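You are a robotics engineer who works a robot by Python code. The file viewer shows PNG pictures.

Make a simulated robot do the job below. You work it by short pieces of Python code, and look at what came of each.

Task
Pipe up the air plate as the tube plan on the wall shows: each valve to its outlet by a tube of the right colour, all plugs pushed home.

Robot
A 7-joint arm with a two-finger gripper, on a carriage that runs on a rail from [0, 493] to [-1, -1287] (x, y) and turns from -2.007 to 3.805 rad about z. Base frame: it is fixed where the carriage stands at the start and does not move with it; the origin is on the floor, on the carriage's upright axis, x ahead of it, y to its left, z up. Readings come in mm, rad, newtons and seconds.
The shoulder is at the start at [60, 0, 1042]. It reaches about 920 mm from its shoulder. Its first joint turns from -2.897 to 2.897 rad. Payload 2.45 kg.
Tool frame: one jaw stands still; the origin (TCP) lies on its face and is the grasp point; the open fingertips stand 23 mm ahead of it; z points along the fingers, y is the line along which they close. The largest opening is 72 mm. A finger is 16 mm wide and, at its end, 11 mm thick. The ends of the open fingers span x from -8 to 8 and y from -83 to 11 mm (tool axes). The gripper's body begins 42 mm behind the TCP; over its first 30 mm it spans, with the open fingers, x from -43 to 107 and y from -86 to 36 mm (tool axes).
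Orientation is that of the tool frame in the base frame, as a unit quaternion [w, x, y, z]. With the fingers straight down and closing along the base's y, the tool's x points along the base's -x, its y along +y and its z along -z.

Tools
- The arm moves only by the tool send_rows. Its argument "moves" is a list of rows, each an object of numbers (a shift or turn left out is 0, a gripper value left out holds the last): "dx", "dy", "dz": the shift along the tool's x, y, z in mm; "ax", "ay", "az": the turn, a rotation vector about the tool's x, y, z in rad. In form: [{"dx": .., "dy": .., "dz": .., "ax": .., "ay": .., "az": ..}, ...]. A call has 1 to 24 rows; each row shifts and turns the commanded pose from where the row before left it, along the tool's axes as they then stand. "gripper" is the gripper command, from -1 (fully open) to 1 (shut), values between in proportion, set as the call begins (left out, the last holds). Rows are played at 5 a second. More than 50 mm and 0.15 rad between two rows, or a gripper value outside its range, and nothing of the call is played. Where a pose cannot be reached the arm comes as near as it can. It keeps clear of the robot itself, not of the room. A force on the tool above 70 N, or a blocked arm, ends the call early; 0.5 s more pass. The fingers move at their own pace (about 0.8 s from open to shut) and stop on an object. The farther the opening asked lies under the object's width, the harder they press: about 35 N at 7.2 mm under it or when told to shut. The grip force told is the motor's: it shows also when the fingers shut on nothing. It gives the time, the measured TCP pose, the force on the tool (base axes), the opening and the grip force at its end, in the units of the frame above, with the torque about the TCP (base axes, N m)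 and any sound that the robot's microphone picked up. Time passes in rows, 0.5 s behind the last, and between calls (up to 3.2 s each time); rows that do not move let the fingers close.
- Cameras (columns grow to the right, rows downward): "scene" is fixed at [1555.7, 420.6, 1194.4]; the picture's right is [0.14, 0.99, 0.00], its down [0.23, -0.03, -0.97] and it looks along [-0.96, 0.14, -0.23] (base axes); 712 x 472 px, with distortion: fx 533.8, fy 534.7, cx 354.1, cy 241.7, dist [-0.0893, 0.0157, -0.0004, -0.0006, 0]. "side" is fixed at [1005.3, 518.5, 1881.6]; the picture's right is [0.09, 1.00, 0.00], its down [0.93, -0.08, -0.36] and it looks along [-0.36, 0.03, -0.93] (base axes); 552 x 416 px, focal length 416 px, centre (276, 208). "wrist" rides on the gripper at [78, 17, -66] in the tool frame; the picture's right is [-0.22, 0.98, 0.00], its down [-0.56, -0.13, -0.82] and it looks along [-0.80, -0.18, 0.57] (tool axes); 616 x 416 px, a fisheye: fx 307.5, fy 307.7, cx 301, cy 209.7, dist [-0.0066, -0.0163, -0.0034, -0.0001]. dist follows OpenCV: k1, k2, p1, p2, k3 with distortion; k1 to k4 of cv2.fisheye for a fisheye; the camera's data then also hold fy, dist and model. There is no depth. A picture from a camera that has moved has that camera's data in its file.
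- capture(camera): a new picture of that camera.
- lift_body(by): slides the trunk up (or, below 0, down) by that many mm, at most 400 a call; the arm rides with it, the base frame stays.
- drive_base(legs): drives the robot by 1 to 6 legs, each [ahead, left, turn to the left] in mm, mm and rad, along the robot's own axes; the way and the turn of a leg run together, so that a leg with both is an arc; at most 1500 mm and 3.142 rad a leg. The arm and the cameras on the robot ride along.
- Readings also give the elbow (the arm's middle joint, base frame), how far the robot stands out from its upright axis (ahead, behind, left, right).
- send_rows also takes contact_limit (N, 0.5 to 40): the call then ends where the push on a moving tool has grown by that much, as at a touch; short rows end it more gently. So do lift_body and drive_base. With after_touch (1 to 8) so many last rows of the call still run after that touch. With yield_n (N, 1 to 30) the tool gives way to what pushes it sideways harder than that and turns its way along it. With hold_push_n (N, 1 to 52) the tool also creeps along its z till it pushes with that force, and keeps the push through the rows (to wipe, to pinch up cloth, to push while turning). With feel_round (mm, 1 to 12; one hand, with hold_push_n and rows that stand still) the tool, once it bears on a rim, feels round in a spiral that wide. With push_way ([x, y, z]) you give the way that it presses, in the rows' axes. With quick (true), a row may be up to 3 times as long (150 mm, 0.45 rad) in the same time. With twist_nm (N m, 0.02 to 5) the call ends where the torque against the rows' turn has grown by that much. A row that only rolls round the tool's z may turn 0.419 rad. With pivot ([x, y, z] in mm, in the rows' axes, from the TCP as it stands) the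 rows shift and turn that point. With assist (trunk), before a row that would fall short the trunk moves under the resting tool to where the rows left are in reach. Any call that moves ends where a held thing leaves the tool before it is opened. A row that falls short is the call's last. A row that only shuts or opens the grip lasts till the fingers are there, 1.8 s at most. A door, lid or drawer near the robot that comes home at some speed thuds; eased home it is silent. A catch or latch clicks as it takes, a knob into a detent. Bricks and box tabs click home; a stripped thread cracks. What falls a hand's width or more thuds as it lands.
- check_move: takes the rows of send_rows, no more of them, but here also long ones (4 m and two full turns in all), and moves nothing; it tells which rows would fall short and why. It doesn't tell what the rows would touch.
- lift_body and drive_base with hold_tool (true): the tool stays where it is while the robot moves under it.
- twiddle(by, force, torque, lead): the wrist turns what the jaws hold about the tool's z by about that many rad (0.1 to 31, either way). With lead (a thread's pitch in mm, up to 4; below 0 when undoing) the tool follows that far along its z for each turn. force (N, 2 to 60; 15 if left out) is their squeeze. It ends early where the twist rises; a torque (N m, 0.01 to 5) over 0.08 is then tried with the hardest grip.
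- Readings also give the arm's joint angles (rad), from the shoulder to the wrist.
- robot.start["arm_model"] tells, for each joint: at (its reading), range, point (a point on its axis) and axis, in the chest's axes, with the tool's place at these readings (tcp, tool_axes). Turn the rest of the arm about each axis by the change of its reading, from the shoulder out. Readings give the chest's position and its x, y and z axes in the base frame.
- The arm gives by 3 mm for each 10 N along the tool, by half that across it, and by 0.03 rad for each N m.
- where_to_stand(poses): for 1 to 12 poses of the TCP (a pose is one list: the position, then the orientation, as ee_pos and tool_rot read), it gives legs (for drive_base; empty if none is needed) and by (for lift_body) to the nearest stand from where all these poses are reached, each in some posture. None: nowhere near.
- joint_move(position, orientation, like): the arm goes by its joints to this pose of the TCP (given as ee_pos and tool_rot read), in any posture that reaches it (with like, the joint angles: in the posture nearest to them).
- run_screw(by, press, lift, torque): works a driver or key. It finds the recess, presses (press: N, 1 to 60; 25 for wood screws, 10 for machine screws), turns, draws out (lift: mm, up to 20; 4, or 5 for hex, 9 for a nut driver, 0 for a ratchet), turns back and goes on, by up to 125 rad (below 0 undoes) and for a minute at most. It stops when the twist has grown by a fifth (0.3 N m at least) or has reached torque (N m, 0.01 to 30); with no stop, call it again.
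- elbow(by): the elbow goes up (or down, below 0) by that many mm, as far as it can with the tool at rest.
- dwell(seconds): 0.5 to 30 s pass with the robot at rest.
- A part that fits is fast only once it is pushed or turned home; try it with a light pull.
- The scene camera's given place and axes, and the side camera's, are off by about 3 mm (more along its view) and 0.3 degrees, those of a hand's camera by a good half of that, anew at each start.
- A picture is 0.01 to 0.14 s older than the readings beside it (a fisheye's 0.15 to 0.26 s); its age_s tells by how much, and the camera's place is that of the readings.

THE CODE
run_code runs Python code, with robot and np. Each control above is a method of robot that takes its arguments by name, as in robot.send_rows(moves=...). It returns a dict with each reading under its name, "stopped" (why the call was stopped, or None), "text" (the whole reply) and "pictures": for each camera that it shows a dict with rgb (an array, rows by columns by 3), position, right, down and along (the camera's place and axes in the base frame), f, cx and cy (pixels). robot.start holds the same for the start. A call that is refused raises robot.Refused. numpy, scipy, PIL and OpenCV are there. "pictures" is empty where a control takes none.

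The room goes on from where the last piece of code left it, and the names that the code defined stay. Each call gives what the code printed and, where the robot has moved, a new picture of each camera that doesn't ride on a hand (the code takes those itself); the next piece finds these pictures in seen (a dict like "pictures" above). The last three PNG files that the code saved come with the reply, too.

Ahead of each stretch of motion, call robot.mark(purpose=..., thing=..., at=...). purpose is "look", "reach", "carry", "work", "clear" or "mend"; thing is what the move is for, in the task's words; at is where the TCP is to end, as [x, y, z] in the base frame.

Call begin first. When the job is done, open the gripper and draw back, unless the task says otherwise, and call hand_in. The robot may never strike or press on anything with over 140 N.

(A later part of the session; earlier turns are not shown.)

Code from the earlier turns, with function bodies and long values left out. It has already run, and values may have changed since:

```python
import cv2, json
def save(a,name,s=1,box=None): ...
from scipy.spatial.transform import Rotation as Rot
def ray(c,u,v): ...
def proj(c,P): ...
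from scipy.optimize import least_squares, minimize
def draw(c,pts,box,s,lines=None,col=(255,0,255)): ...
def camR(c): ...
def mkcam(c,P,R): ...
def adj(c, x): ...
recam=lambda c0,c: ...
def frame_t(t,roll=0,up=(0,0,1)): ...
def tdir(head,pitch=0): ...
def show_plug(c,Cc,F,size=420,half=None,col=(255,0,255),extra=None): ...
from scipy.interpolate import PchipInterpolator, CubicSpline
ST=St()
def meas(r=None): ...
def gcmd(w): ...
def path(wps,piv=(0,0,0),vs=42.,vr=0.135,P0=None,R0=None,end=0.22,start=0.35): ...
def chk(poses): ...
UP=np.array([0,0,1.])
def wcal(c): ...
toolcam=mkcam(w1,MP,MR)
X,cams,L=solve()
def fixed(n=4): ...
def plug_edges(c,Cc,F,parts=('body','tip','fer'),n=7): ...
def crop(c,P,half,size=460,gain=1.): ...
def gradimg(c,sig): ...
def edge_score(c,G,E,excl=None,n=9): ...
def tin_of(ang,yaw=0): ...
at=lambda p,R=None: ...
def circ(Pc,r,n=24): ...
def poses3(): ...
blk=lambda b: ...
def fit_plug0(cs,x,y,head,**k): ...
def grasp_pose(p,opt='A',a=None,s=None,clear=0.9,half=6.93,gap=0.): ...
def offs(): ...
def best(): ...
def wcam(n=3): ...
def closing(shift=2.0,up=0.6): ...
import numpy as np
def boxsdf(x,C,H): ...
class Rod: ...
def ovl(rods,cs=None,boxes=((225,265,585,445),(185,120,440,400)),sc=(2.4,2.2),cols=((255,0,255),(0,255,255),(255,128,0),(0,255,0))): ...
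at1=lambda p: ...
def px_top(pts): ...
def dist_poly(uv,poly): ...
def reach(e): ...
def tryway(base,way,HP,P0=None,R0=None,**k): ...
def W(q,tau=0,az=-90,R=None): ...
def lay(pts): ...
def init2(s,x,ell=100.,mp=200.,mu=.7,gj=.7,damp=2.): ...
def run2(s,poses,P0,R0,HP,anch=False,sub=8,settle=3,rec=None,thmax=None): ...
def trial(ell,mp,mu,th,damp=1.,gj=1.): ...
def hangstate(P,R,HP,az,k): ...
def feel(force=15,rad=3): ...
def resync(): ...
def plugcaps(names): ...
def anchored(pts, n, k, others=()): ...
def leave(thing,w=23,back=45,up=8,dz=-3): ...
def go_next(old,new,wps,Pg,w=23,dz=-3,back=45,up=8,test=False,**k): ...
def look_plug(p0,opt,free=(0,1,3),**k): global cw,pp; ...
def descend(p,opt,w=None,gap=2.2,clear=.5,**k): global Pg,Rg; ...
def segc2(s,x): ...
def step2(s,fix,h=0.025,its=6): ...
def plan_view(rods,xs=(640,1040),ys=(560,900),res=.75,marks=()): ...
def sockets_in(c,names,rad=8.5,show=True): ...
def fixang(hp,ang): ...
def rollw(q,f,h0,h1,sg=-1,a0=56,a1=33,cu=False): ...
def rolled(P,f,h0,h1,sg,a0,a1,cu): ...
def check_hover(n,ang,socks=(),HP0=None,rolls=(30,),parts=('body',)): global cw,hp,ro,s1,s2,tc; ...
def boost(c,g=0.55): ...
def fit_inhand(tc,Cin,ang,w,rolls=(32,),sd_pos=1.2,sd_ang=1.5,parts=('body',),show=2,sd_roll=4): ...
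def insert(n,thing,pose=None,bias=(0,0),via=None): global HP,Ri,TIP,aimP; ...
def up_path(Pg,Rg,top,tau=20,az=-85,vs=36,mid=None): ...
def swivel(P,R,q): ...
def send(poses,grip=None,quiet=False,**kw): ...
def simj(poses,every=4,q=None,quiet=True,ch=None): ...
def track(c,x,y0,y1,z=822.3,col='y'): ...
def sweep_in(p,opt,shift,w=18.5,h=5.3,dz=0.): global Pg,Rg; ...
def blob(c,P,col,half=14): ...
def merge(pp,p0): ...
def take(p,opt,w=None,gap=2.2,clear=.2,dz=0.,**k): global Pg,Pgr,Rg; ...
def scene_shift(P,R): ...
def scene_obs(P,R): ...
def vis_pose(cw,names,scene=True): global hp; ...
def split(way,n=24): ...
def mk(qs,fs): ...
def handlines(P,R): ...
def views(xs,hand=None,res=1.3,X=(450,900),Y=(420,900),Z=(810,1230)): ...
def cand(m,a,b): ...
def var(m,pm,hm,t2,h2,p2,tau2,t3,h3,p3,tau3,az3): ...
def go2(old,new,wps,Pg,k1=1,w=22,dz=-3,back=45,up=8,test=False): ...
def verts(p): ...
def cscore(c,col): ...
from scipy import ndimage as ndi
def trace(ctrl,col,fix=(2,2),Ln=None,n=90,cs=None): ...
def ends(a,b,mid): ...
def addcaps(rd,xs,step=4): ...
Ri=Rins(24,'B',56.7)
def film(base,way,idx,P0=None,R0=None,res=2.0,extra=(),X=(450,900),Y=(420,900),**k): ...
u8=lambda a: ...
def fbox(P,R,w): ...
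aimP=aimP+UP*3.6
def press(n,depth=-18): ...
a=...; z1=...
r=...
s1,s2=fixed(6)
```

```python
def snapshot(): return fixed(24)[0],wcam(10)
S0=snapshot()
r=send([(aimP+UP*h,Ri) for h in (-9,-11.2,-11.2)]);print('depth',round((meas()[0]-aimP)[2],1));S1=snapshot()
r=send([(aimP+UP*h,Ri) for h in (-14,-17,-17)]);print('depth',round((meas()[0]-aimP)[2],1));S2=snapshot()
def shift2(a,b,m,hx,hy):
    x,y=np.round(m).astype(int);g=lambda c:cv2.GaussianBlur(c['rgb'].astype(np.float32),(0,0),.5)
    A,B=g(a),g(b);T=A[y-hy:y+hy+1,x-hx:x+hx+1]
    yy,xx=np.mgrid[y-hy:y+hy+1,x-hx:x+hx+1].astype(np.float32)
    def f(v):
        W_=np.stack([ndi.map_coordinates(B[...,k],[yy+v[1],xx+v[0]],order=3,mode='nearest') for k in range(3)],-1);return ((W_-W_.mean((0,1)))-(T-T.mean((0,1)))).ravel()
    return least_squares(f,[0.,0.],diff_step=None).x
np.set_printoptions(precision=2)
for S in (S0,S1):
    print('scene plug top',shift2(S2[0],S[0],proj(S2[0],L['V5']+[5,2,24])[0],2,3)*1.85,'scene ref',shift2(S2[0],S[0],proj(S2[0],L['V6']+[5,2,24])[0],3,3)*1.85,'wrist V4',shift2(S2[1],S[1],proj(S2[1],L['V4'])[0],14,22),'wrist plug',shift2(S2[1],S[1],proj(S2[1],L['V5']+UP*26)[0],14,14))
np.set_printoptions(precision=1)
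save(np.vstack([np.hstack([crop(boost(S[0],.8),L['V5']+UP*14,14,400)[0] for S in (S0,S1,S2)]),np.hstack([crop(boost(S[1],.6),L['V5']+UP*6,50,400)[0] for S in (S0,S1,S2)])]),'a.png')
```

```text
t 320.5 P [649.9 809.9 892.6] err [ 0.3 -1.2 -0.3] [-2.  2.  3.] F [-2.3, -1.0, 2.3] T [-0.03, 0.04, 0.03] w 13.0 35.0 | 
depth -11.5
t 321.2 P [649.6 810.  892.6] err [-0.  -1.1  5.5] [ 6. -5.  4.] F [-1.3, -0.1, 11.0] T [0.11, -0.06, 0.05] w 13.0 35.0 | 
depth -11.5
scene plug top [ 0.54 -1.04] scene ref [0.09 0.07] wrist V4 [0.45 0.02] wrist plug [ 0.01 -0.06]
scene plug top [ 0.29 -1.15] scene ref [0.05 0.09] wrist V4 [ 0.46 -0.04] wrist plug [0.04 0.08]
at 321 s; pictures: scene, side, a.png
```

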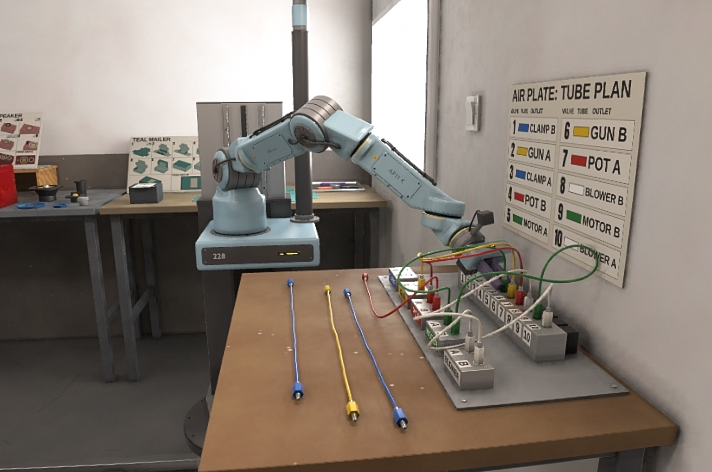

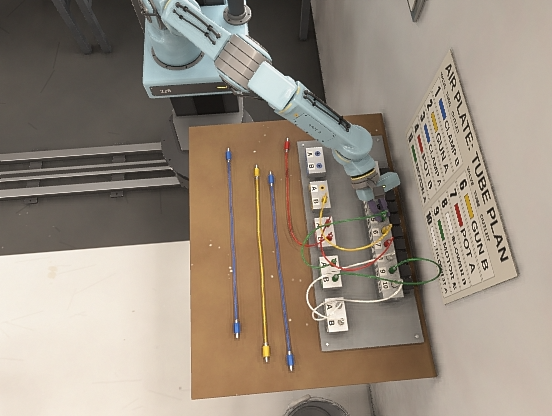

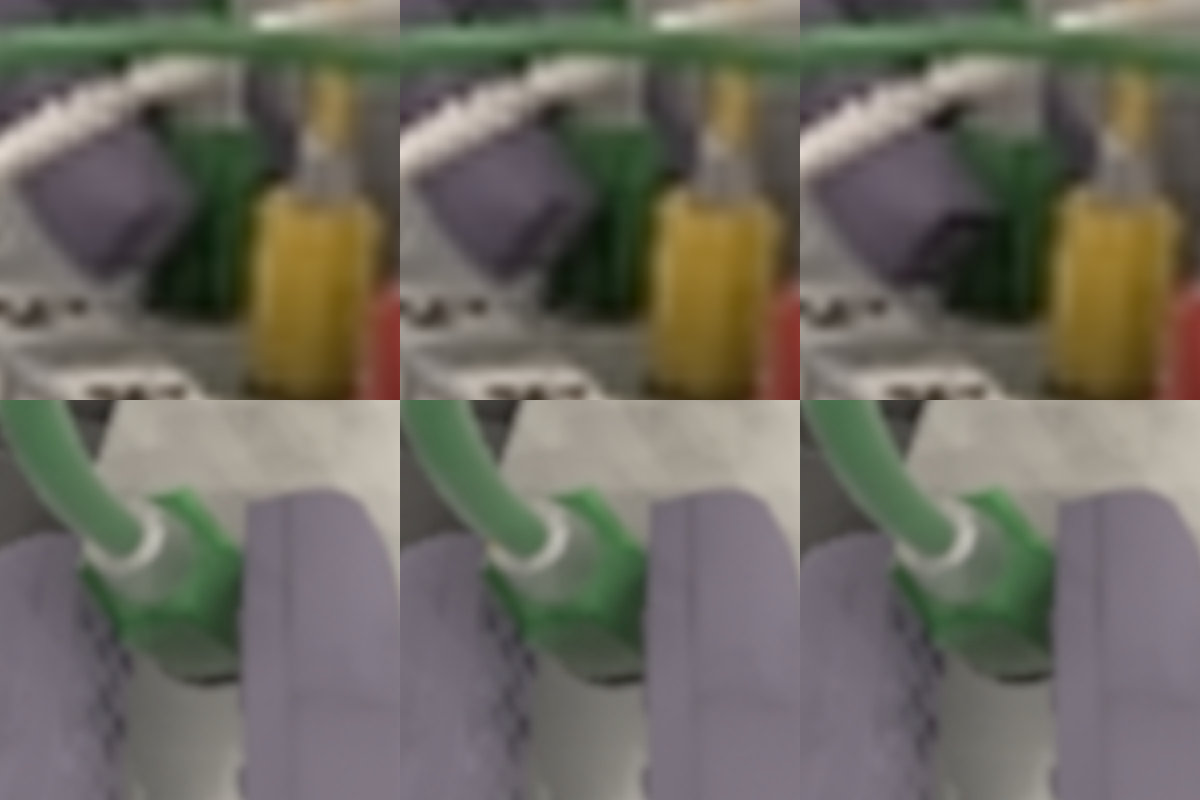

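```python
pts3=[L['V4'],L['V6']+UP*20,L['V7']+UP*20,L['V8']+UP*20,L['POA']+[0,-18,0],L['POB']+[0,-18,0],L['GUB']+[0,-18,0],L['GUA'],L['MOA']+[0,-18,0],L['V6']+[0,-19,0],L['V7']+[0,-19,0],L['V5']+[0,-19,0],np.array([660,897,985.]),np.array([690,897,990.]),np.array([630,897,980.])]
c2=S2[1];im=draw(c2,pts3,(0,0,616,416),1.5);save(im,'a.png')
np.set_printoptions(precision=2)
for S in (S0,S1):
    ob=[]
    for p in pts3:
        m=proj(c2,p)[0]
        if 14<m[0]<600 and 14<m[1]<400: ob.append((p,shift2(c2,S[1],m,9,9)))
    X3=np.array([p for p,_ in ob]);D=np.array([d for _,d in ob]);u0=proj(c2,X3);c0=L['V5']+UP*12
    def f(x):
        Q=Rot.from_rotvec(x[3:]/1000).as_matrix();return (proj(mkcam(c2,c0+x[:3]+Q@(c2['position']-c0),Q@camR(c2)),X3)-u0-D).ravel()
    s=least_squares(f,np.zeros(6),loss='soft_l1',f_scale=.1);print(s.x,np.abs(s.fun).reshape(-1,2).max(1))
np.set_printoptions(precision=1)
```

```text
[  0.24   0.18   0.73 -10.14  10.07   0.53] [0.41 0.36 0.11 0.05 0.11 0.08 0.06 0.08 0.06]
[ 0.18  0.13  0.93 -7.28  7.46 -0.05] [0.49 0.11 0.06 0.06 0.09 0.05 0.04 0.08 0.05]
at 321 s; pictures: a.png
```

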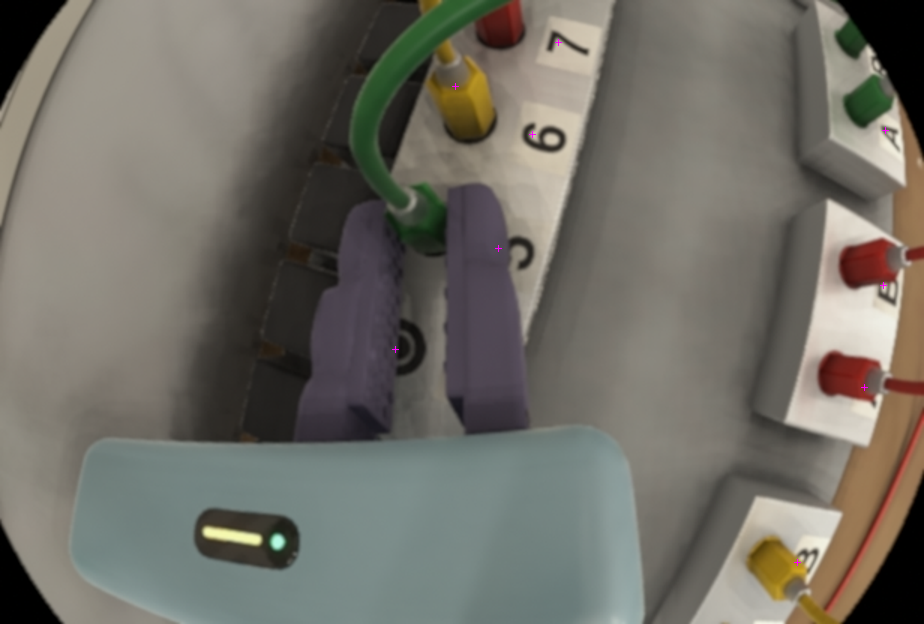

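```python
cw=wcam(16);s1,s2=fixed(30)
save(np.hstack([crop(boost(cw,.7),L['V6']+UP*12,40,700)[0],crop(boost(s1,.8),L['V6']+UP*12,20,700)[0]]),'a.png')
save(np.hstack([crop(boost(cw,.7),L['GUB']+UP*12,34,460)[0],crop(boost(cw,.7),L['POA']+UP*12,34,460)[0],crop(boost(cw,.7),L['POB']+UP*12,34,460)[0]]),'b.png')
```

```text
at 321 s; pictures: a.png, b.png
```

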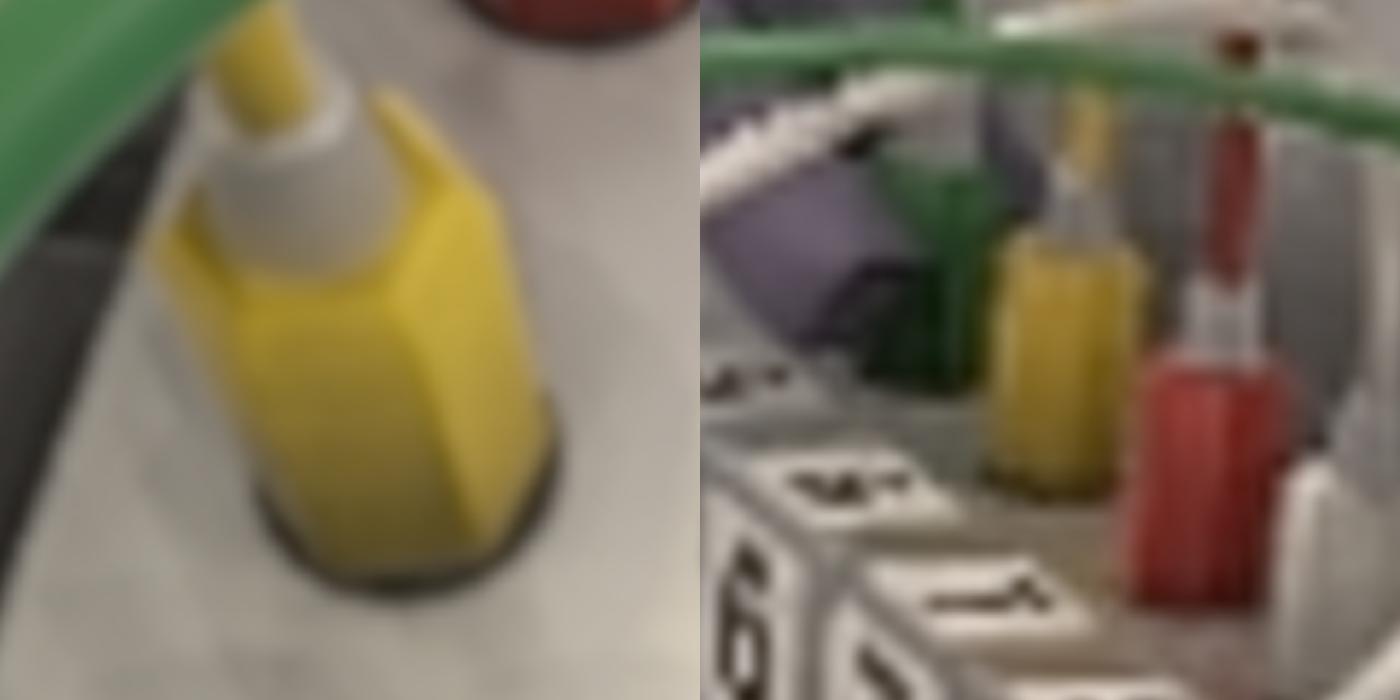

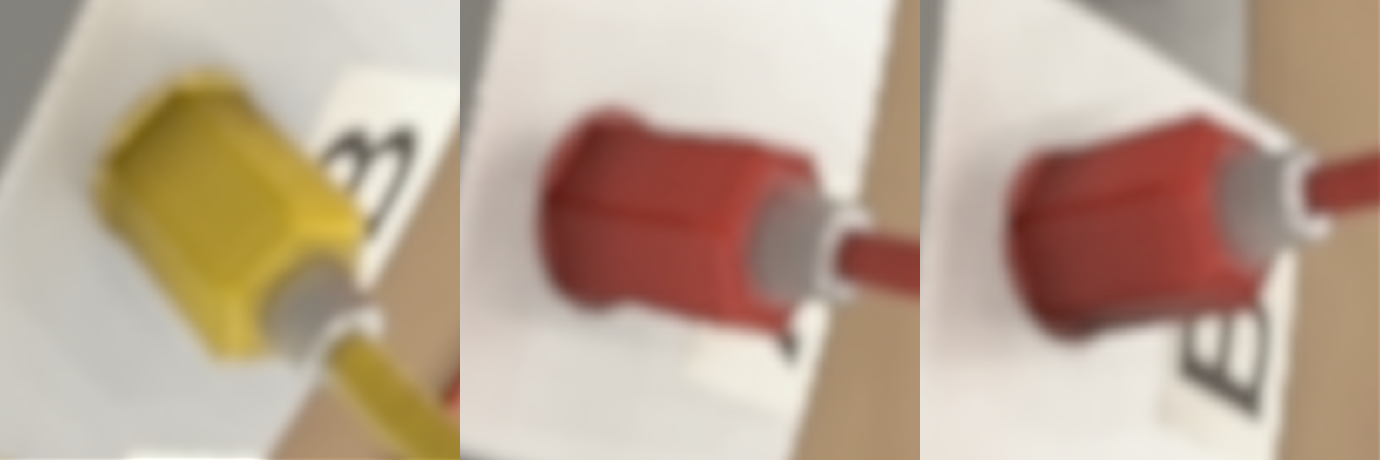

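```python
def gapfit(c,n,rho=None,show=True,half=40,g0=.5,ang0=None,sz=460):
    G=gradimg(boost(c,.7),0.6);eye=np.array(c['position']);S=L[n];v=eye-S;a0=np.arctan2(v[1],v[0])
    gm=G
    def ringE(C,r,span=100):
        th=a0+np.radians(np.linspace(-span,span,21));p=C+r*np.c_[np.cos(th),np.sin(th),0*th];return [(p[i],p[i+1]) for i in range(20)]
    def sr(x): return -edge_score(c,G,ringE(S+[x[0],x[1],0],x[2] if rho is None else rho))
    best_=min((minimize(sr,[dx,dy,rho or 7.6],method='Nelder-Mead',options=dict(initial_simplex=np.array([dx,dy,rho or 7.6])+np.vstack([np.zeros(3),np.eye(3)*.5]),xatol=.02,fatol=.05)) for dx in(-1.5,0,1.5) for dy in(-1.5,0,1.5)),key=lambda s:s.fun)
    C=S+[best_.x[0],best_.x[1],0];r_=rho or best_.x[2]
    def sp(x): return -edge_score(c,G,plug_edges(c,C+UP*(12+x[0]),frame_t(-UP,np.radians(x[1]*10)),('body',)))
    b2=min((minimize(sp,[g,a],method='Nelder-Mead',options=dict(initial_simplex=np.array([g,a])+np.vstack([np.zeros(2),np.eye(2)*.6]),xatol=.02,fatol=.05)) for g in(-1,0,1.5) for a in(0,1.5,3,4.5)),key=lambda s:s.fun)
    print(n,'ring',best_.x,round(best_.fun),'gap %.2f roll %.0f'%(b2.x[0],b2.x[1]*10%60),round(b2.fun))
    return u8(show_plug(boost(c,.7),C+UP*(12+b2.x[0]),frame_t(-UP,np.radians(b2.x[1]*10)),sz,half,extra=[circ(C,r_)]))
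save(np.hstack([gapfit(cw,'V6'),gapfit(cw,'GUB',half=34),gapfit(cw,'POA',half=34)]),'a.png')
```

```text
V6 ring [ 0.7 -0.5  8.1] -184 gap -4.57 roll 41 -558
GUB ring [ 0.1 -1.2  8.2] -163 gap -2.82 roll 55 -639
POA ring [ 0.6 -0.4  8. ] -203 gap -2.72 roll 48 -898
at 321 s; pictures: a.png
```

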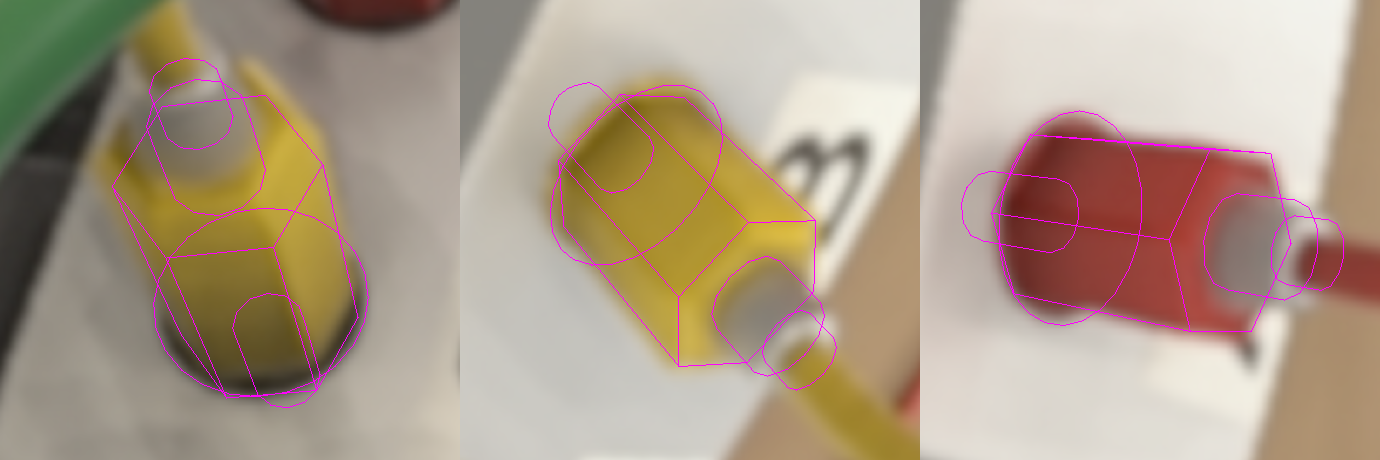

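```python
def flushview(c,n,half=14,sz=340,g=.7):
    return np.vstack([crop(boost(c,g),L[n]+UP*14,half,sz)[0],u8(show_plug(boost(c,g),L[n]+UP*12,frame_t(-UP,np.radians(24)),sz,half))])
save(np.hstack([flushview(s1,n,half=17) for n in ('MOA','MOB','POB','GUB')]),'a.png')
save(np.hstack([crop(boost(cw,.6),L['MOA']+[18,0,12],45,700)[0],crop(boost(s2,.8),L['MOB']+UP*12,45,700)[0]]),'b.png')
```

```text
at 321 s; pictures: a.png, b.png
```

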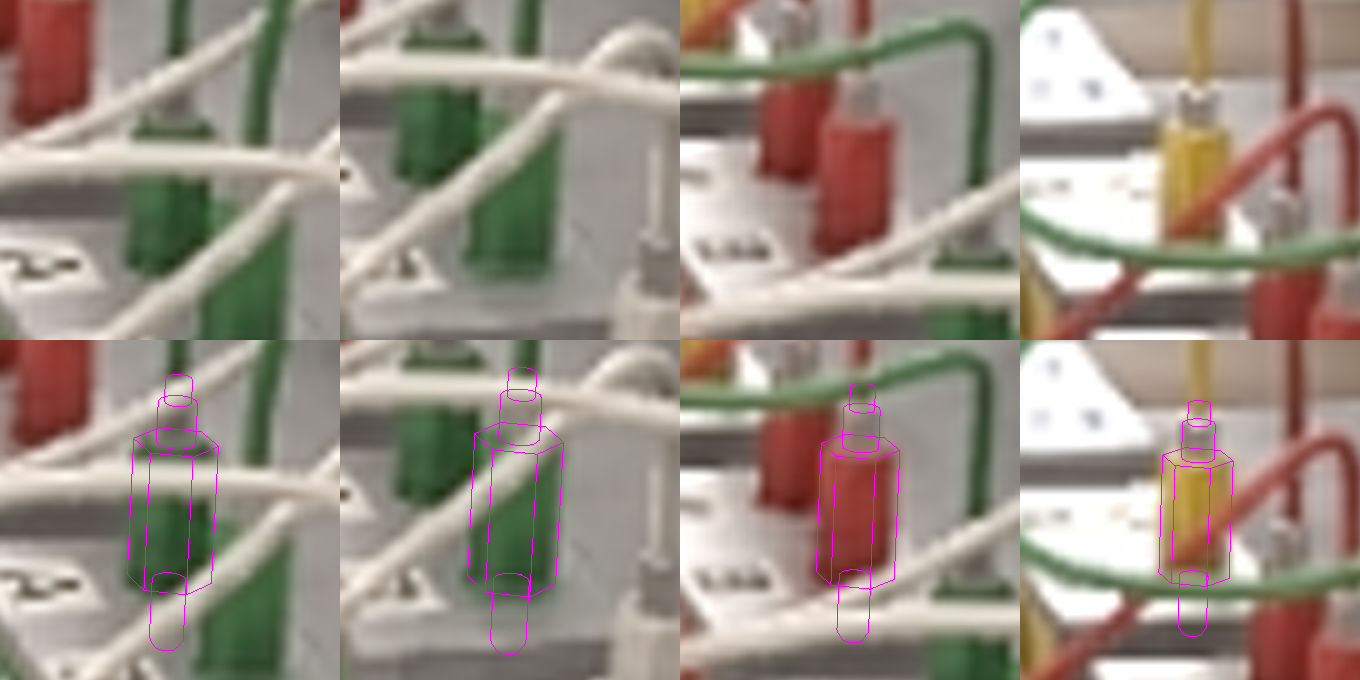

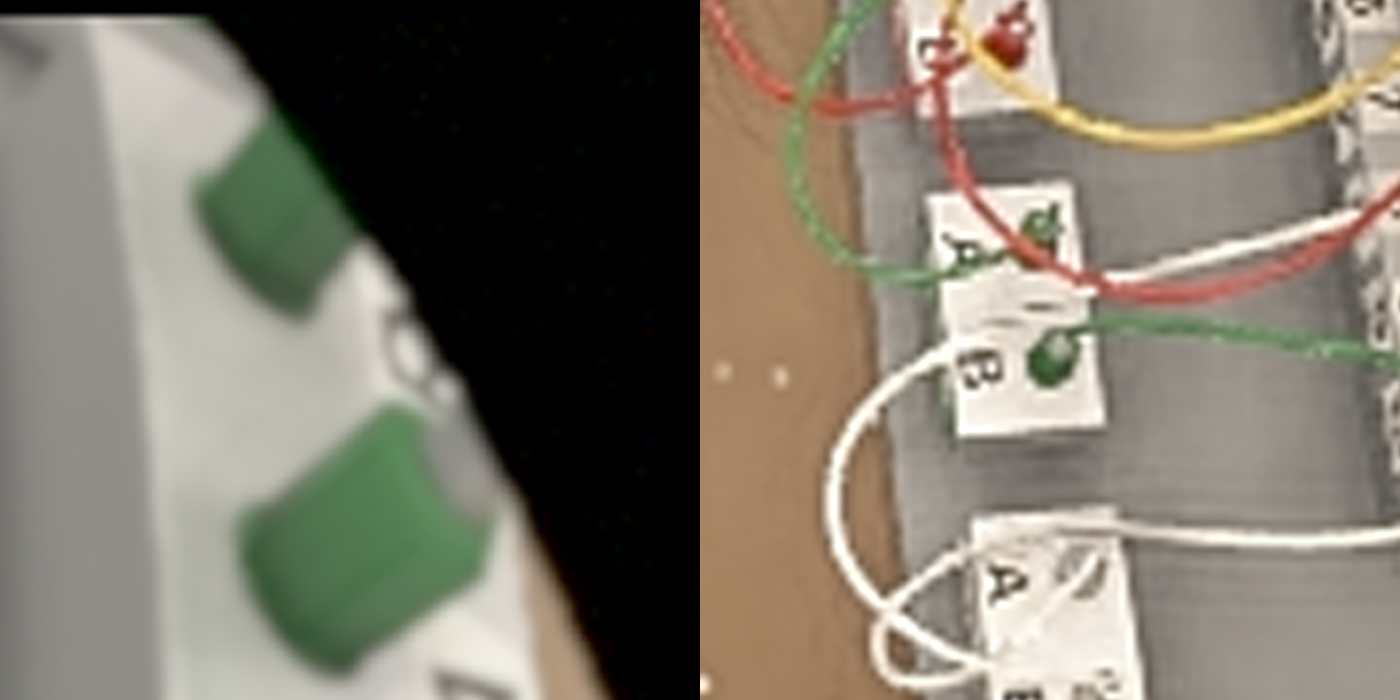

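```python
e1=tdir(24);e2=np.array([-e1[1],e1[0],0]);Rp=Ri
P,R=best();res=fit_inhand(recam(adj(toolcam,X[12:18]),cw),np.array([-1,-6.5,22.3]),-57,12.4,rolls=(34,),parts=('body','fer'),show=1)
hp=(res[0][1:4],tin_of(res[0][4]))
cor=np.array([-8,0,23.]);rel=Rp@(cor-hp[0]);print('corner rel. V5 plug centre',rel@e1,rel@e2,rel[2])
P5=aimP-UP*12.0                                   # commanded pose with no load, plug home
tgt=L['V6']+UP*24-e2*5.6                          # where the finger's low inner corner is to stand
d=tgt-(L['V5']+UP*12+rel);print(d@e1,d@e2,d[2]);P6=P5+d
rows=[(P5,Rp),(P5-e2*1,Rp),(P5-e2*2.2,Rp)]+path([(P5-e2*4+UP*(d[2]+3)+e1*3,Rp),(P6+UP*5.5-e1*12,Rp),(P6+UP*4.5,Rp)],P0=P5-e2*2.2,R0=Rp,vs=14)
print(len(rows),chk(rows))
robot.mark(purpose='mend',thing='yellow tube (plug in valve 6)',at=[float(v) for v in P6])
r=send(rows,grip=gcmd(28))
cw=wcam(4);s1,s2=fixed(5);P,R=best()
save(np.hstack([u8(show_plug(boost(cw,.7),L['V6']+UP*12,frame_t(-UP,np.radians(8)),600,70,extra=fbox(P,R,28)[:1])),u8(show_plug(boost(s1,.8),L['V6']+UP*12,frame_t(-UP,np.radians(8)),600,26,extra=fbox(P,R,28)[:1]))]),'a.png')
```

```text
[[-403.3    1.5   -6.4   19.8  -57.4   32.9   -0.7   -3.5]]
corner rel. V5 plug centre -2.5052445888285275 -6.448034435549337 -9.67220674855055
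33.59732093456263 -13.02384721427163 21.672206748550593
Traceback (most recent call last):
  File "code163", line 10, in <module>
    print(len(rows),chk(rows))
                    ~~~^^^^^^
  File "code15", line 35, in chk
    return robot.check_move(moves=torows([poses[i] for i in idx]))['text']
                                  ~~~~~~^^^^^^^^^^^^^^^^^^^^^^^^^
  File "code15", line 31, in torows
    for P1,R1 in poses: o.append(rel(P,R,P1,R1));P,R=P1,R1
                                 ~~~^^^^^^^^^^^
TypeError: 'numpy.ndarray' object is not callable
at 321 s; pictures: none, as the robot has not moved
```

```python
relv=rel.copy()
import linecache
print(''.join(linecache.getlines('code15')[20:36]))
```

```text
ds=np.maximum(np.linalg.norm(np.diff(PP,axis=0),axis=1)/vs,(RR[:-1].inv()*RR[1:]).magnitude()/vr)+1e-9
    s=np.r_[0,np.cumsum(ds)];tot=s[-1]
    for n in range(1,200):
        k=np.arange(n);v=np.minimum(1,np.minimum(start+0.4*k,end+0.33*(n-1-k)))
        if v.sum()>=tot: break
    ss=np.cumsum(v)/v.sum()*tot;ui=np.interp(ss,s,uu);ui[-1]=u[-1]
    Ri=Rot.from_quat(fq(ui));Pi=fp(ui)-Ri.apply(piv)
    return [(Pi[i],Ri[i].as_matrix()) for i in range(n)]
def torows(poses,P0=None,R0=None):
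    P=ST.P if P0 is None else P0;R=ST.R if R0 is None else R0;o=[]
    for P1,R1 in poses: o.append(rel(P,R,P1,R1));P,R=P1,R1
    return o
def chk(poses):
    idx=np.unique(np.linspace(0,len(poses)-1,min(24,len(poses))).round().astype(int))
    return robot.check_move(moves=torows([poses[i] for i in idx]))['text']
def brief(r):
at 321 s; pictures: none, as the robot has not moved
```

```python
def rel(P0,R0_,P1,R1):
    d=R0_.T@(P1-P0);a=Rot.from_matrix(R0_.T@R1).as_rotvec()
    return dict(dx=float(d[0]),dy=float(d[1]),dz=float(d[2]),ax=float(a[0]),ay=float(a[1]),az=float(a[2]))
print(len(rows),chk(rows))
robot.mark(purpose='mend',thing='yellow tube (plug in valve 6)',at=[float(v) for v in P6])
r=send(rows,grip=gcmd(28))
cw=wcam(4);s1,s2=fixed(5);P,R=best()
save(np.hstack([u8(show_plug(boost(cw,.7),L['V6']+UP*12,frame_t(-UP,np.radians(8)),600,70,extra=fbox(P,R,28)[:1])),u8(show_plug(boost(s1,.8),L['V6']+UP*12,frame_t(-UP,np.radians(8)),600,26,extra=fbox(P,R,28)[:1]))]),'a.png')
```

```text
10 every row is in reach
t 323.5 P [685.3 810.9 916. ] err [-0.3 -1.9 -2.3] [-2.  5.  1.] F [0.8, 0.7, 1.0] T [-0.02, 0.02, -0.02] w 28.3 0.1 |
at 324 s; pictures: scene, side, a.png
```

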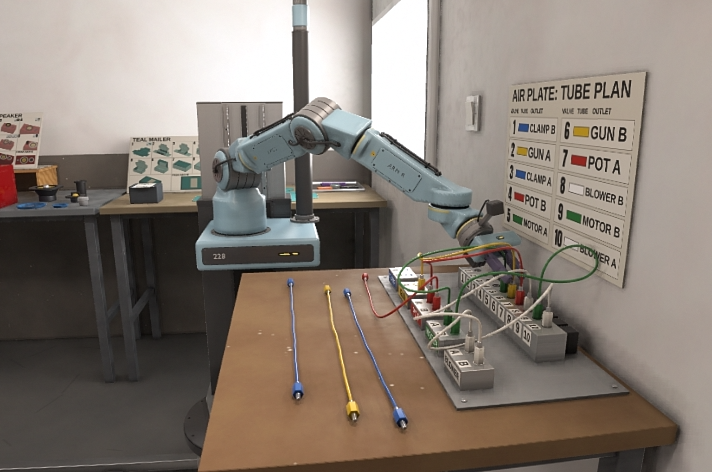

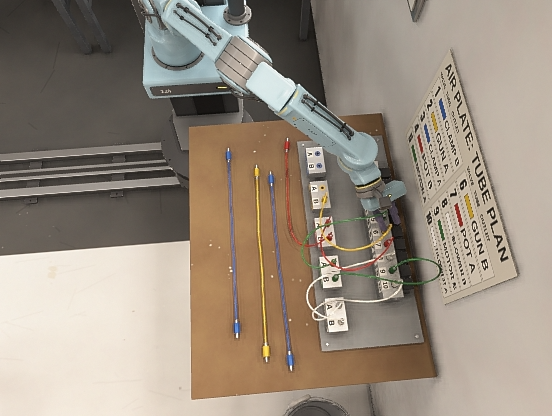

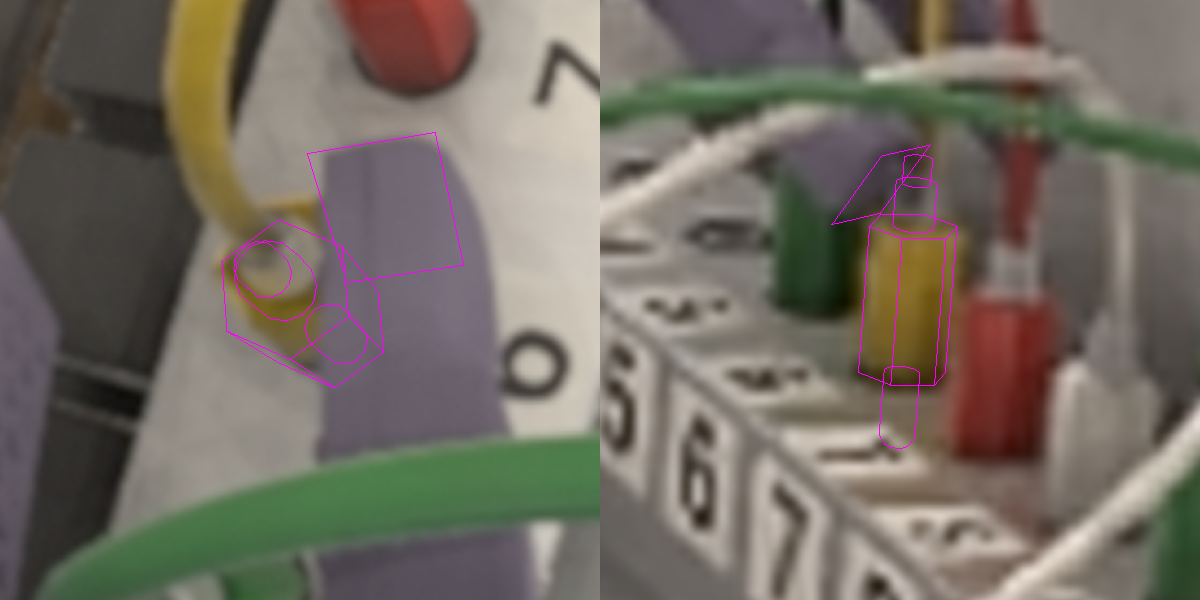

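```python
cv_=P+R@cor-(L['V6']+UP*24);print('corner - plug top',cv_@e1,cv_@e2,cv_[2])
da=1.2-cv_@e1;dl=(-4.1-.4)-cv_@e2;print(da,dl)
A0=snapshot()
Pp=ST.P+e1*da+e2*dl;h=cv_[2]
robot.mark(purpose='mend',thing='yellow tube (plug in valve 6)',at=[float(v) for v in Pp-UP*(h+1)])
r=send([(Pp,Rp)]+[(Pp-UP*k,Rp) for k in np.linspace(0,h+7.5,6)[1:]],contact_limit=11)
A1=snapshot();P,R=best();print('moved',meas()[0]-Pp)
save(np.vstack([np.hstack([crop(boost(S[0],.8),L['V6']+UP*14,16,450)[0] for S in (A0,A1)]),np.hstack([crop(boost(S[1],.6),L['V6']+UP*16,55,450)[0] for S in (A0,A1)])]),'a.png')
```

```text
corner - plug top -1.0210545458555904 -6.573744037663208 3.024567041860678
2.2210545458555906 2.073744037663208
t 325.5 P [686.5 813.1 912.2] err [-0.3 -2.5  0. ] [ 2. -6.  2.] F [-0.4, 0.3, 2.8] T [0.05, -0.03, -0.04] w 28.3 0.1 | stopped in row 6: the force on the tool changed by as much as was asked; the commanded pose now lies on the row's line, as far along as the tool got
moved [-0.3 -2.5 -6.1]
at 326 s; pictures: scene, side, a.png
```

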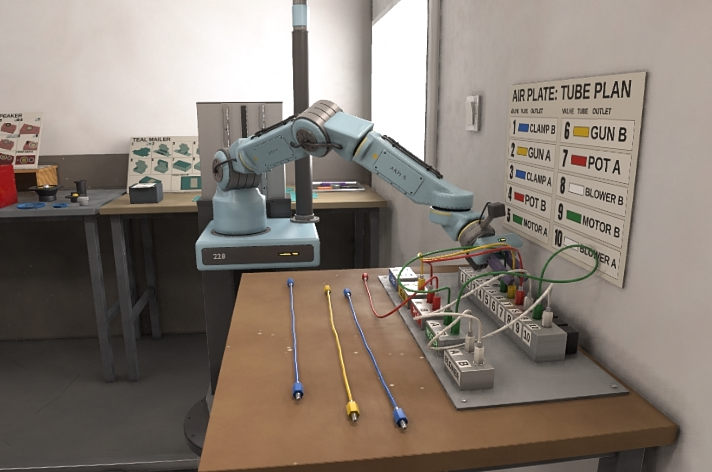

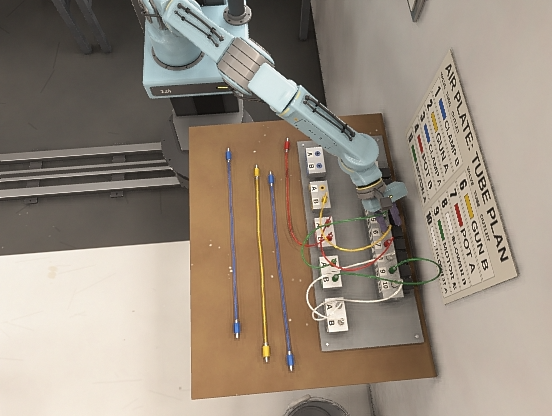

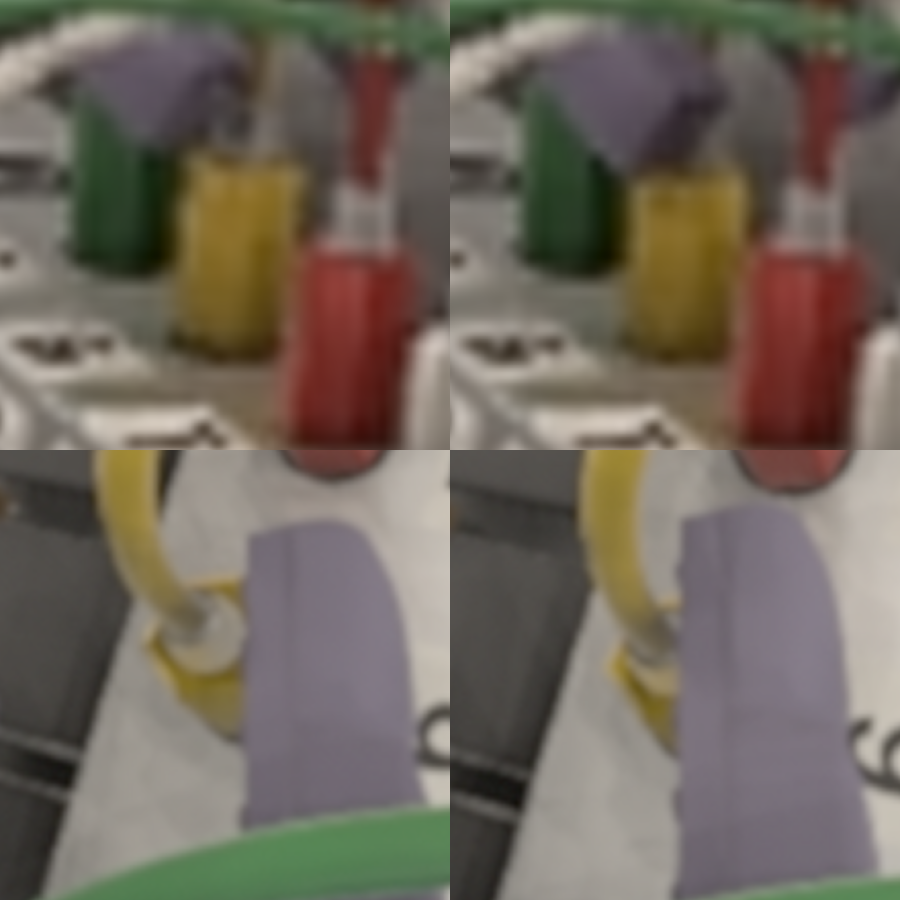

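```python
np.set_printoptions(precision=2)
print('top',shift2(A0[0],A1[0],proj(s1,L['V6']+[5,4,24])[0],1,2)*1.8,'bottom',shift2(A0[0],A1[0],proj(s1,L['V6']+[6,-1,0])[0],3,2)*1.8)
def prof(c,n,dy=2.):
    hs=np.arange(-6,34,.25);p=L[n]+[5.5,dy,0]+hs[:,None]*UP;uv=proj(c,p).astype(np.float32)
    v=np.mean([cv2.remap(c['rgb'].astype(np.float32),uv[:,:1]+k,uv[:,1:],cv2.INTER_CUBIC)[:,0] for k in(-.7,0,.7)],0);sat=(v.max(1)-v.min(1))/(v.max(1)+5)
    mid=np.median(sat[(hs>8)&(hs<18)]);lo=sat[(hs>26)&(hs<30)].min();k=np.where((hs>18)&(sat<(mid+lo)/2))[0][0];return hs[k]
for c in (A0[0],A1[0]): print([(n,prof(c,n)) for n in ('V6','V7','V9','POB','GUB')])
print('V5 pressed/crept',prof(S2[0],'V5'),prof(S1[0],'V5'))
np.set_printoptions(precision=1)
```

```text
top [-0.56  1.75] bottom [-0.1   0.01]
[('V6', np.float64(26.0)), ('V7', np.float64(24.75)), ('V9', np.float64(25.25)), ('POB', np.float64(25.0)), ('GUB', np.float64(25.75))]
[('V6', np.float64(24.75)), ('V7', np.float64(24.75)), ('V9', np.float64(25.0)), ('POB', np.float64(25.0)), ('GUB', np.float64(25.75))]
V5 pressed/crept 23.25 24.75
at 326 s; pictures: none, as the robot has not moved
```

```python
s1,s2=fixed(30)
def strip(c,n,sc=14):
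    ys=np.arange(-14,14,1/sc);hs=np.arange(36,-8,-1/sc);p=L[n]+np.stack([np.full((len(hs),len(ys)),3.),*np.meshgrid(ys,hs)],-1)
    uv=proj(c,p.reshape(-1,3)).reshape(len(hs),len(ys),2).astype(np.float32);im=u8(cv2.remap(boost(c,.7)['rgb'],uv[...,0],uv[...,1],cv2.INTER_CUBIC))
    for h in (0,24,31): cv2.line(im,(0,int((36-h)*sc)),(im.shape[1],int((36-h)*sc)),(255,0,255),1)
    return im
save(np.hstack([strip(s1,n,10) for n in ('POB','MOA','MOB','BLA','BLB')]),'a.png')
save(ovl([],boxes=((380,230,540,390),(280,210,400,340)),sc=(4.4,5.4)),'b.png')
```

```text
at 326 s; pictures: a.png, b.png
```

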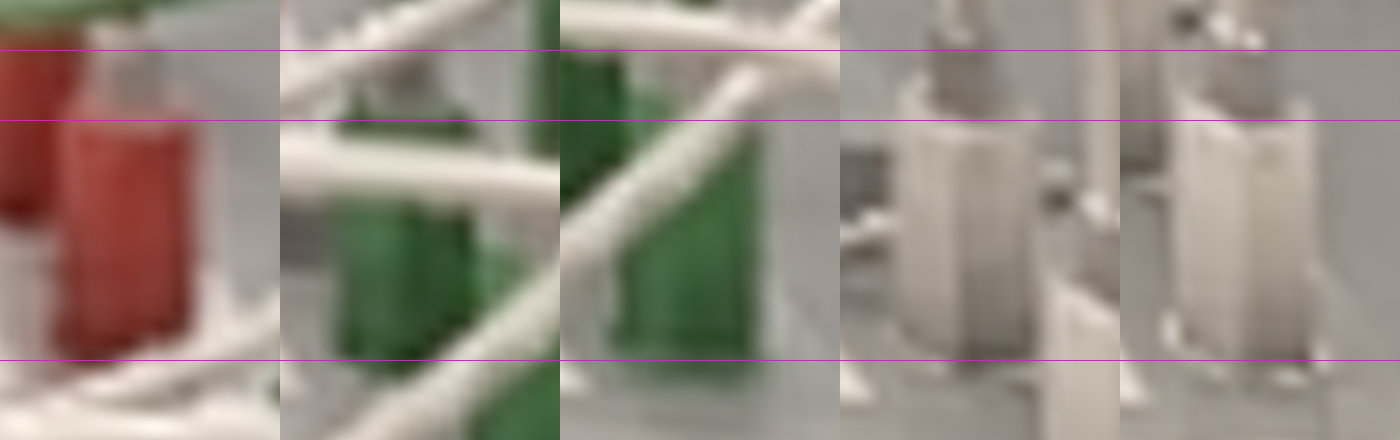

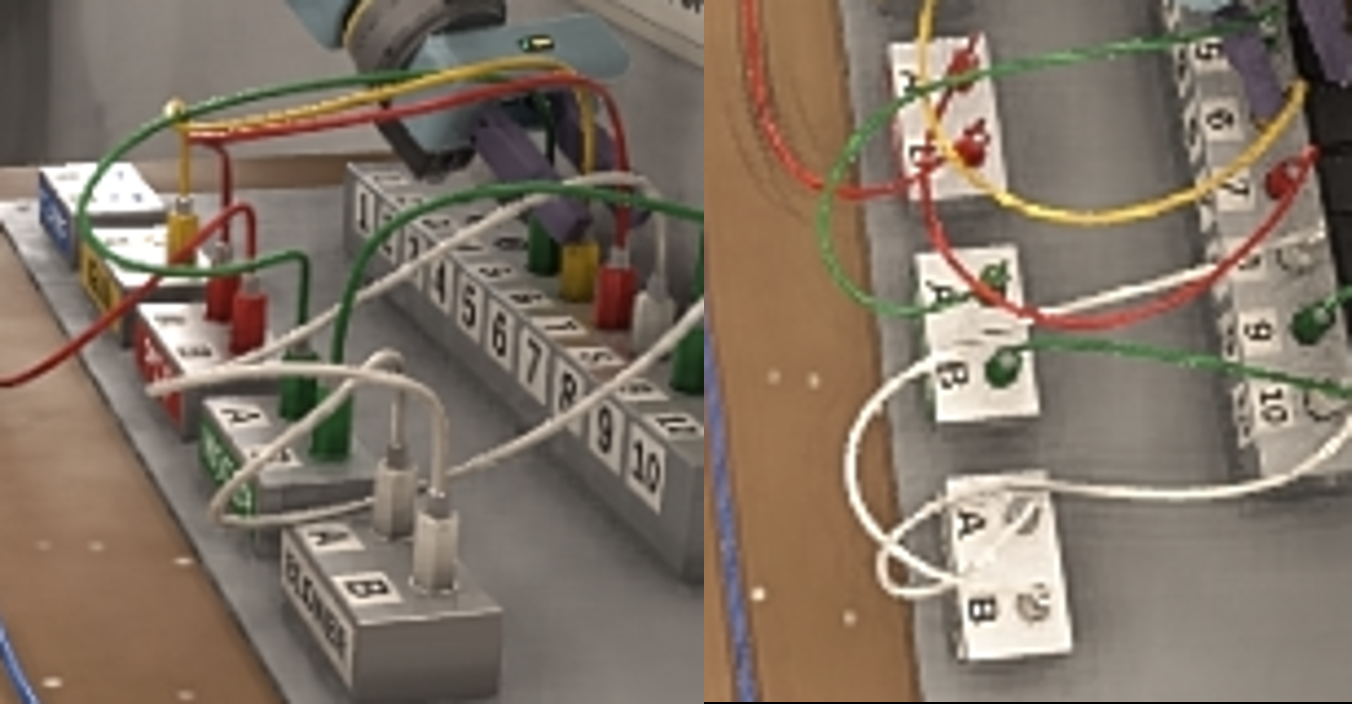

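```python
def dens(p,n=150):
    p=np.array(p,float);u=np.r_[0,np.cumsum(np.linalg.norm(np.diff(p,axis=0),axis=1))];return PchipInterpolator(u,p)(np.linspace(0,u[-1],n))
def match(a,b,n=150):
    A=[ray(s1,*p) for p in dens(a,n)];B=[ray(s2,*p) for p in dens(b,n)]
    oa,ob=A[0][0],B[0][0];da=np.array([x[1] for x in A]);db=np.array([x[1] for x in B]);da/=np.linalg.norm(da,axis=1)[:,None];db/=np.linalg.norm(db,axis=1)[:,None]
    nn=np.cross(da[:,None],db[None]);nl=np.linalg.norm(nn,axis=2);D=np.abs(nn@(ob-oa))/nl
    ta=np.einsum('ijk,ijk->ij',np.cross(np.broadcast_to(ob-oa,nn.shape),db[None]),nn)/nl**2;X_=oa+ta[...,None]*da[:,None]
    Cst=np.full((n,n),1e9);Cst[0,0]=0;bk={}
    for i in range(n):
        for j in range(n):
            if i+j==0: continue
            o=[(Cst[i-a_,j-b_]+(D[i,j]**2*.05+.3)*np.linalg.norm(X_[i,j]-X_[i-a_,j-b_])+D[i,j]*.2,(i-a_,j-b_)) for a_,b_ in((1,0),(0,1),(1,1)) if i>=a_ and j>=b_]
            Cst[i,j],bk[i,j]=min(o)
    k=(n-1,n-1);o=[k]
    while k!=(0,0): k=bk[k];o.append(k)
    x=np.array([X_[k] for k in o[::-1]]);x=ndi.gaussian_filter1d(x,4,axis=0,mode='nearest');u=np.r_[0,np.cumsum(np.linalg.norm(np.diff(x,axis=0),axis=1))]
    print('len %.0f, worst %.1f'%(u[-1],max(D[k] for k in o)));uu=np.arange(0,u[-1],5.);return np.c_[[np.interp(uu,u,x[:,k]) for k in range(3)]].T
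za=lambda p:(np.array(p,float)+.5)/4.4-.5+[380,230];zb=lambda p:(np.array(p,float)-[704,0]+.5)/5.4-.5+[280,210]
raw_={'T8':([(438,490),(441,440),(432,405),(400,383),(340,372),(280,369),(220,374),(175,382),(152,390),(200,370),(260,345),(330,312),(400,275),(470,238),(540,200),(590,182),(625,178),(648,190),(655,230),(655,270)],[(1036,600),(1030,590),(1000,586),(960,583),(915,565),(880,530),(858,480),(853,440),(868,395),(900,365),(935,350),(980,335),(1030,313),(1100,297),(1160,283),(1215,268),(1270,250),(1310,240)]),
'R1':([(222,250),(226,200),(225,160),(210,143),(190,135),(240,135),(320,122),(400,105),(480,88),(550,78),(590,85),(612,115),(620,170),(618,230)],[(968,60),(972,45),(960,70),(940,110),(926,160),(930,215),(955,265),(1000,300),(1050,320),(1110,322),(1170,303),(1225,268),(1275,215),(1305,165),(1313,148)]),
'Y1':([(176,104),(185,128),(230,127),(300,115),(380,97),(460,75),(530,63),(565,68),(583,100),(590,150)],[(930,0),(922,50),(925,100),(945,150),(985,190),(1040,213),(1100,219),(1160,208),(1220,182),(1270,135),(1298,90)]),
'G2':([(302,340),(304,290),(300,258),(280,258),(240,267),(190,270),(140,265),(100,248),(83,215),(95,175),(130,140),(180,113),(250,92),(330,80),(420,75),(500,80),(540,95),(548,140)],[(997,272),(1000,262),(975,290),(935,307),(895,310),(855,290),(830,255),(825,205),(843,155),(880,115),(930,88),(1000,70),(1100,52),(1200,37),(1270,20)]),
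'T9':([(338,365),(342,320),(355,275),(385,232),(430,202),(490,188),(560,190),(630,200),(700,213)],[(1008,357),(1020,346),(1050,343),(1120,350),(1200,366),(1280,380),(1350,392)]),
'T10':([(396,445),(400,400),(400,360),(385,354),(350,378),(290,420),(240,468),(215,510),(225,522),(290,515),(370,502),(450,472),(540,428),(620,375),(700,305)],[(1023,512),(1025,506),(990,555),(950,585),(910,595),(885,575),(885,545),(915,512),(960,492),(1020,484),(1100,489),(1180,493),(1250,485),(1310,460),(1350,420)])}
T3={k:match(za(a_),zb(b_)) for k,(a_,b_) in raw_.items()}
o=views(list(T3.values()),res=.75,X=(600,950),Y=(560,860),Z=(820,1020))
H_=max(a_.shape[0] for a_ in o);save(np.hstack([np.pad(a_,((0,H_-a_.shape[0]),(0,4),(0,0))) for a_ in o]),'a.png')
for k in T3: print(k,T3[k][::8].round().astype(int).tolist())
```

```text
len 415, worst 3.9
len 420, worst 4.3
len 298, worst 2.9
len 391, worst 2.9
len 166, worst 12.6
len 362, worst 19.6
T8 [[911, 682, 892], [908, 665, 924], [896, 628, 926], [864, 610, 910], [828, 612, 894], [803, 641, 892], [793, 678, 902], [788, 715, 918], [786, 751, 935], [780, 789, 945], [772, 817, 924]]
R1 [[663, 682, 889], [674, 677, 927], [704, 659, 946], [740, 647, 958], [778, 652, 968], [805, 677, 980], [814, 715, 990], [800, 752, 990], [776, 783, 982], [751, 806, 962], [736, 820, 928]]
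Y1 [[657, 661, 947], [695, 652, 955], [733, 660, 958], [760, 686, 970], [769, 723, 981], [760, 761, 986], [737, 792, 977], [713, 814, 954]]
G2 [[763, 684, 887], [776, 671, 919], [786, 634, 921], [760, 607, 923], [724, 612, 936], [702, 641, 951], [695, 679, 961], [691, 719, 964], [688, 759, 964], [681, 797, 956]]
T9 [[804, 684, 891], [808, 690, 930], [819, 718, 955], [831, 756, 959], [840, 794, 953]]
T10 [[873, 682, 891], [883, 668, 921], [904, 636, 913], [891, 619, 884], [866, 636, 861], [857, 674, 859], [863, 710, 874], [871, 743, 896], [873, 774, 921], [848, 798, 921]]
at 326 s; pictures: a.png
```

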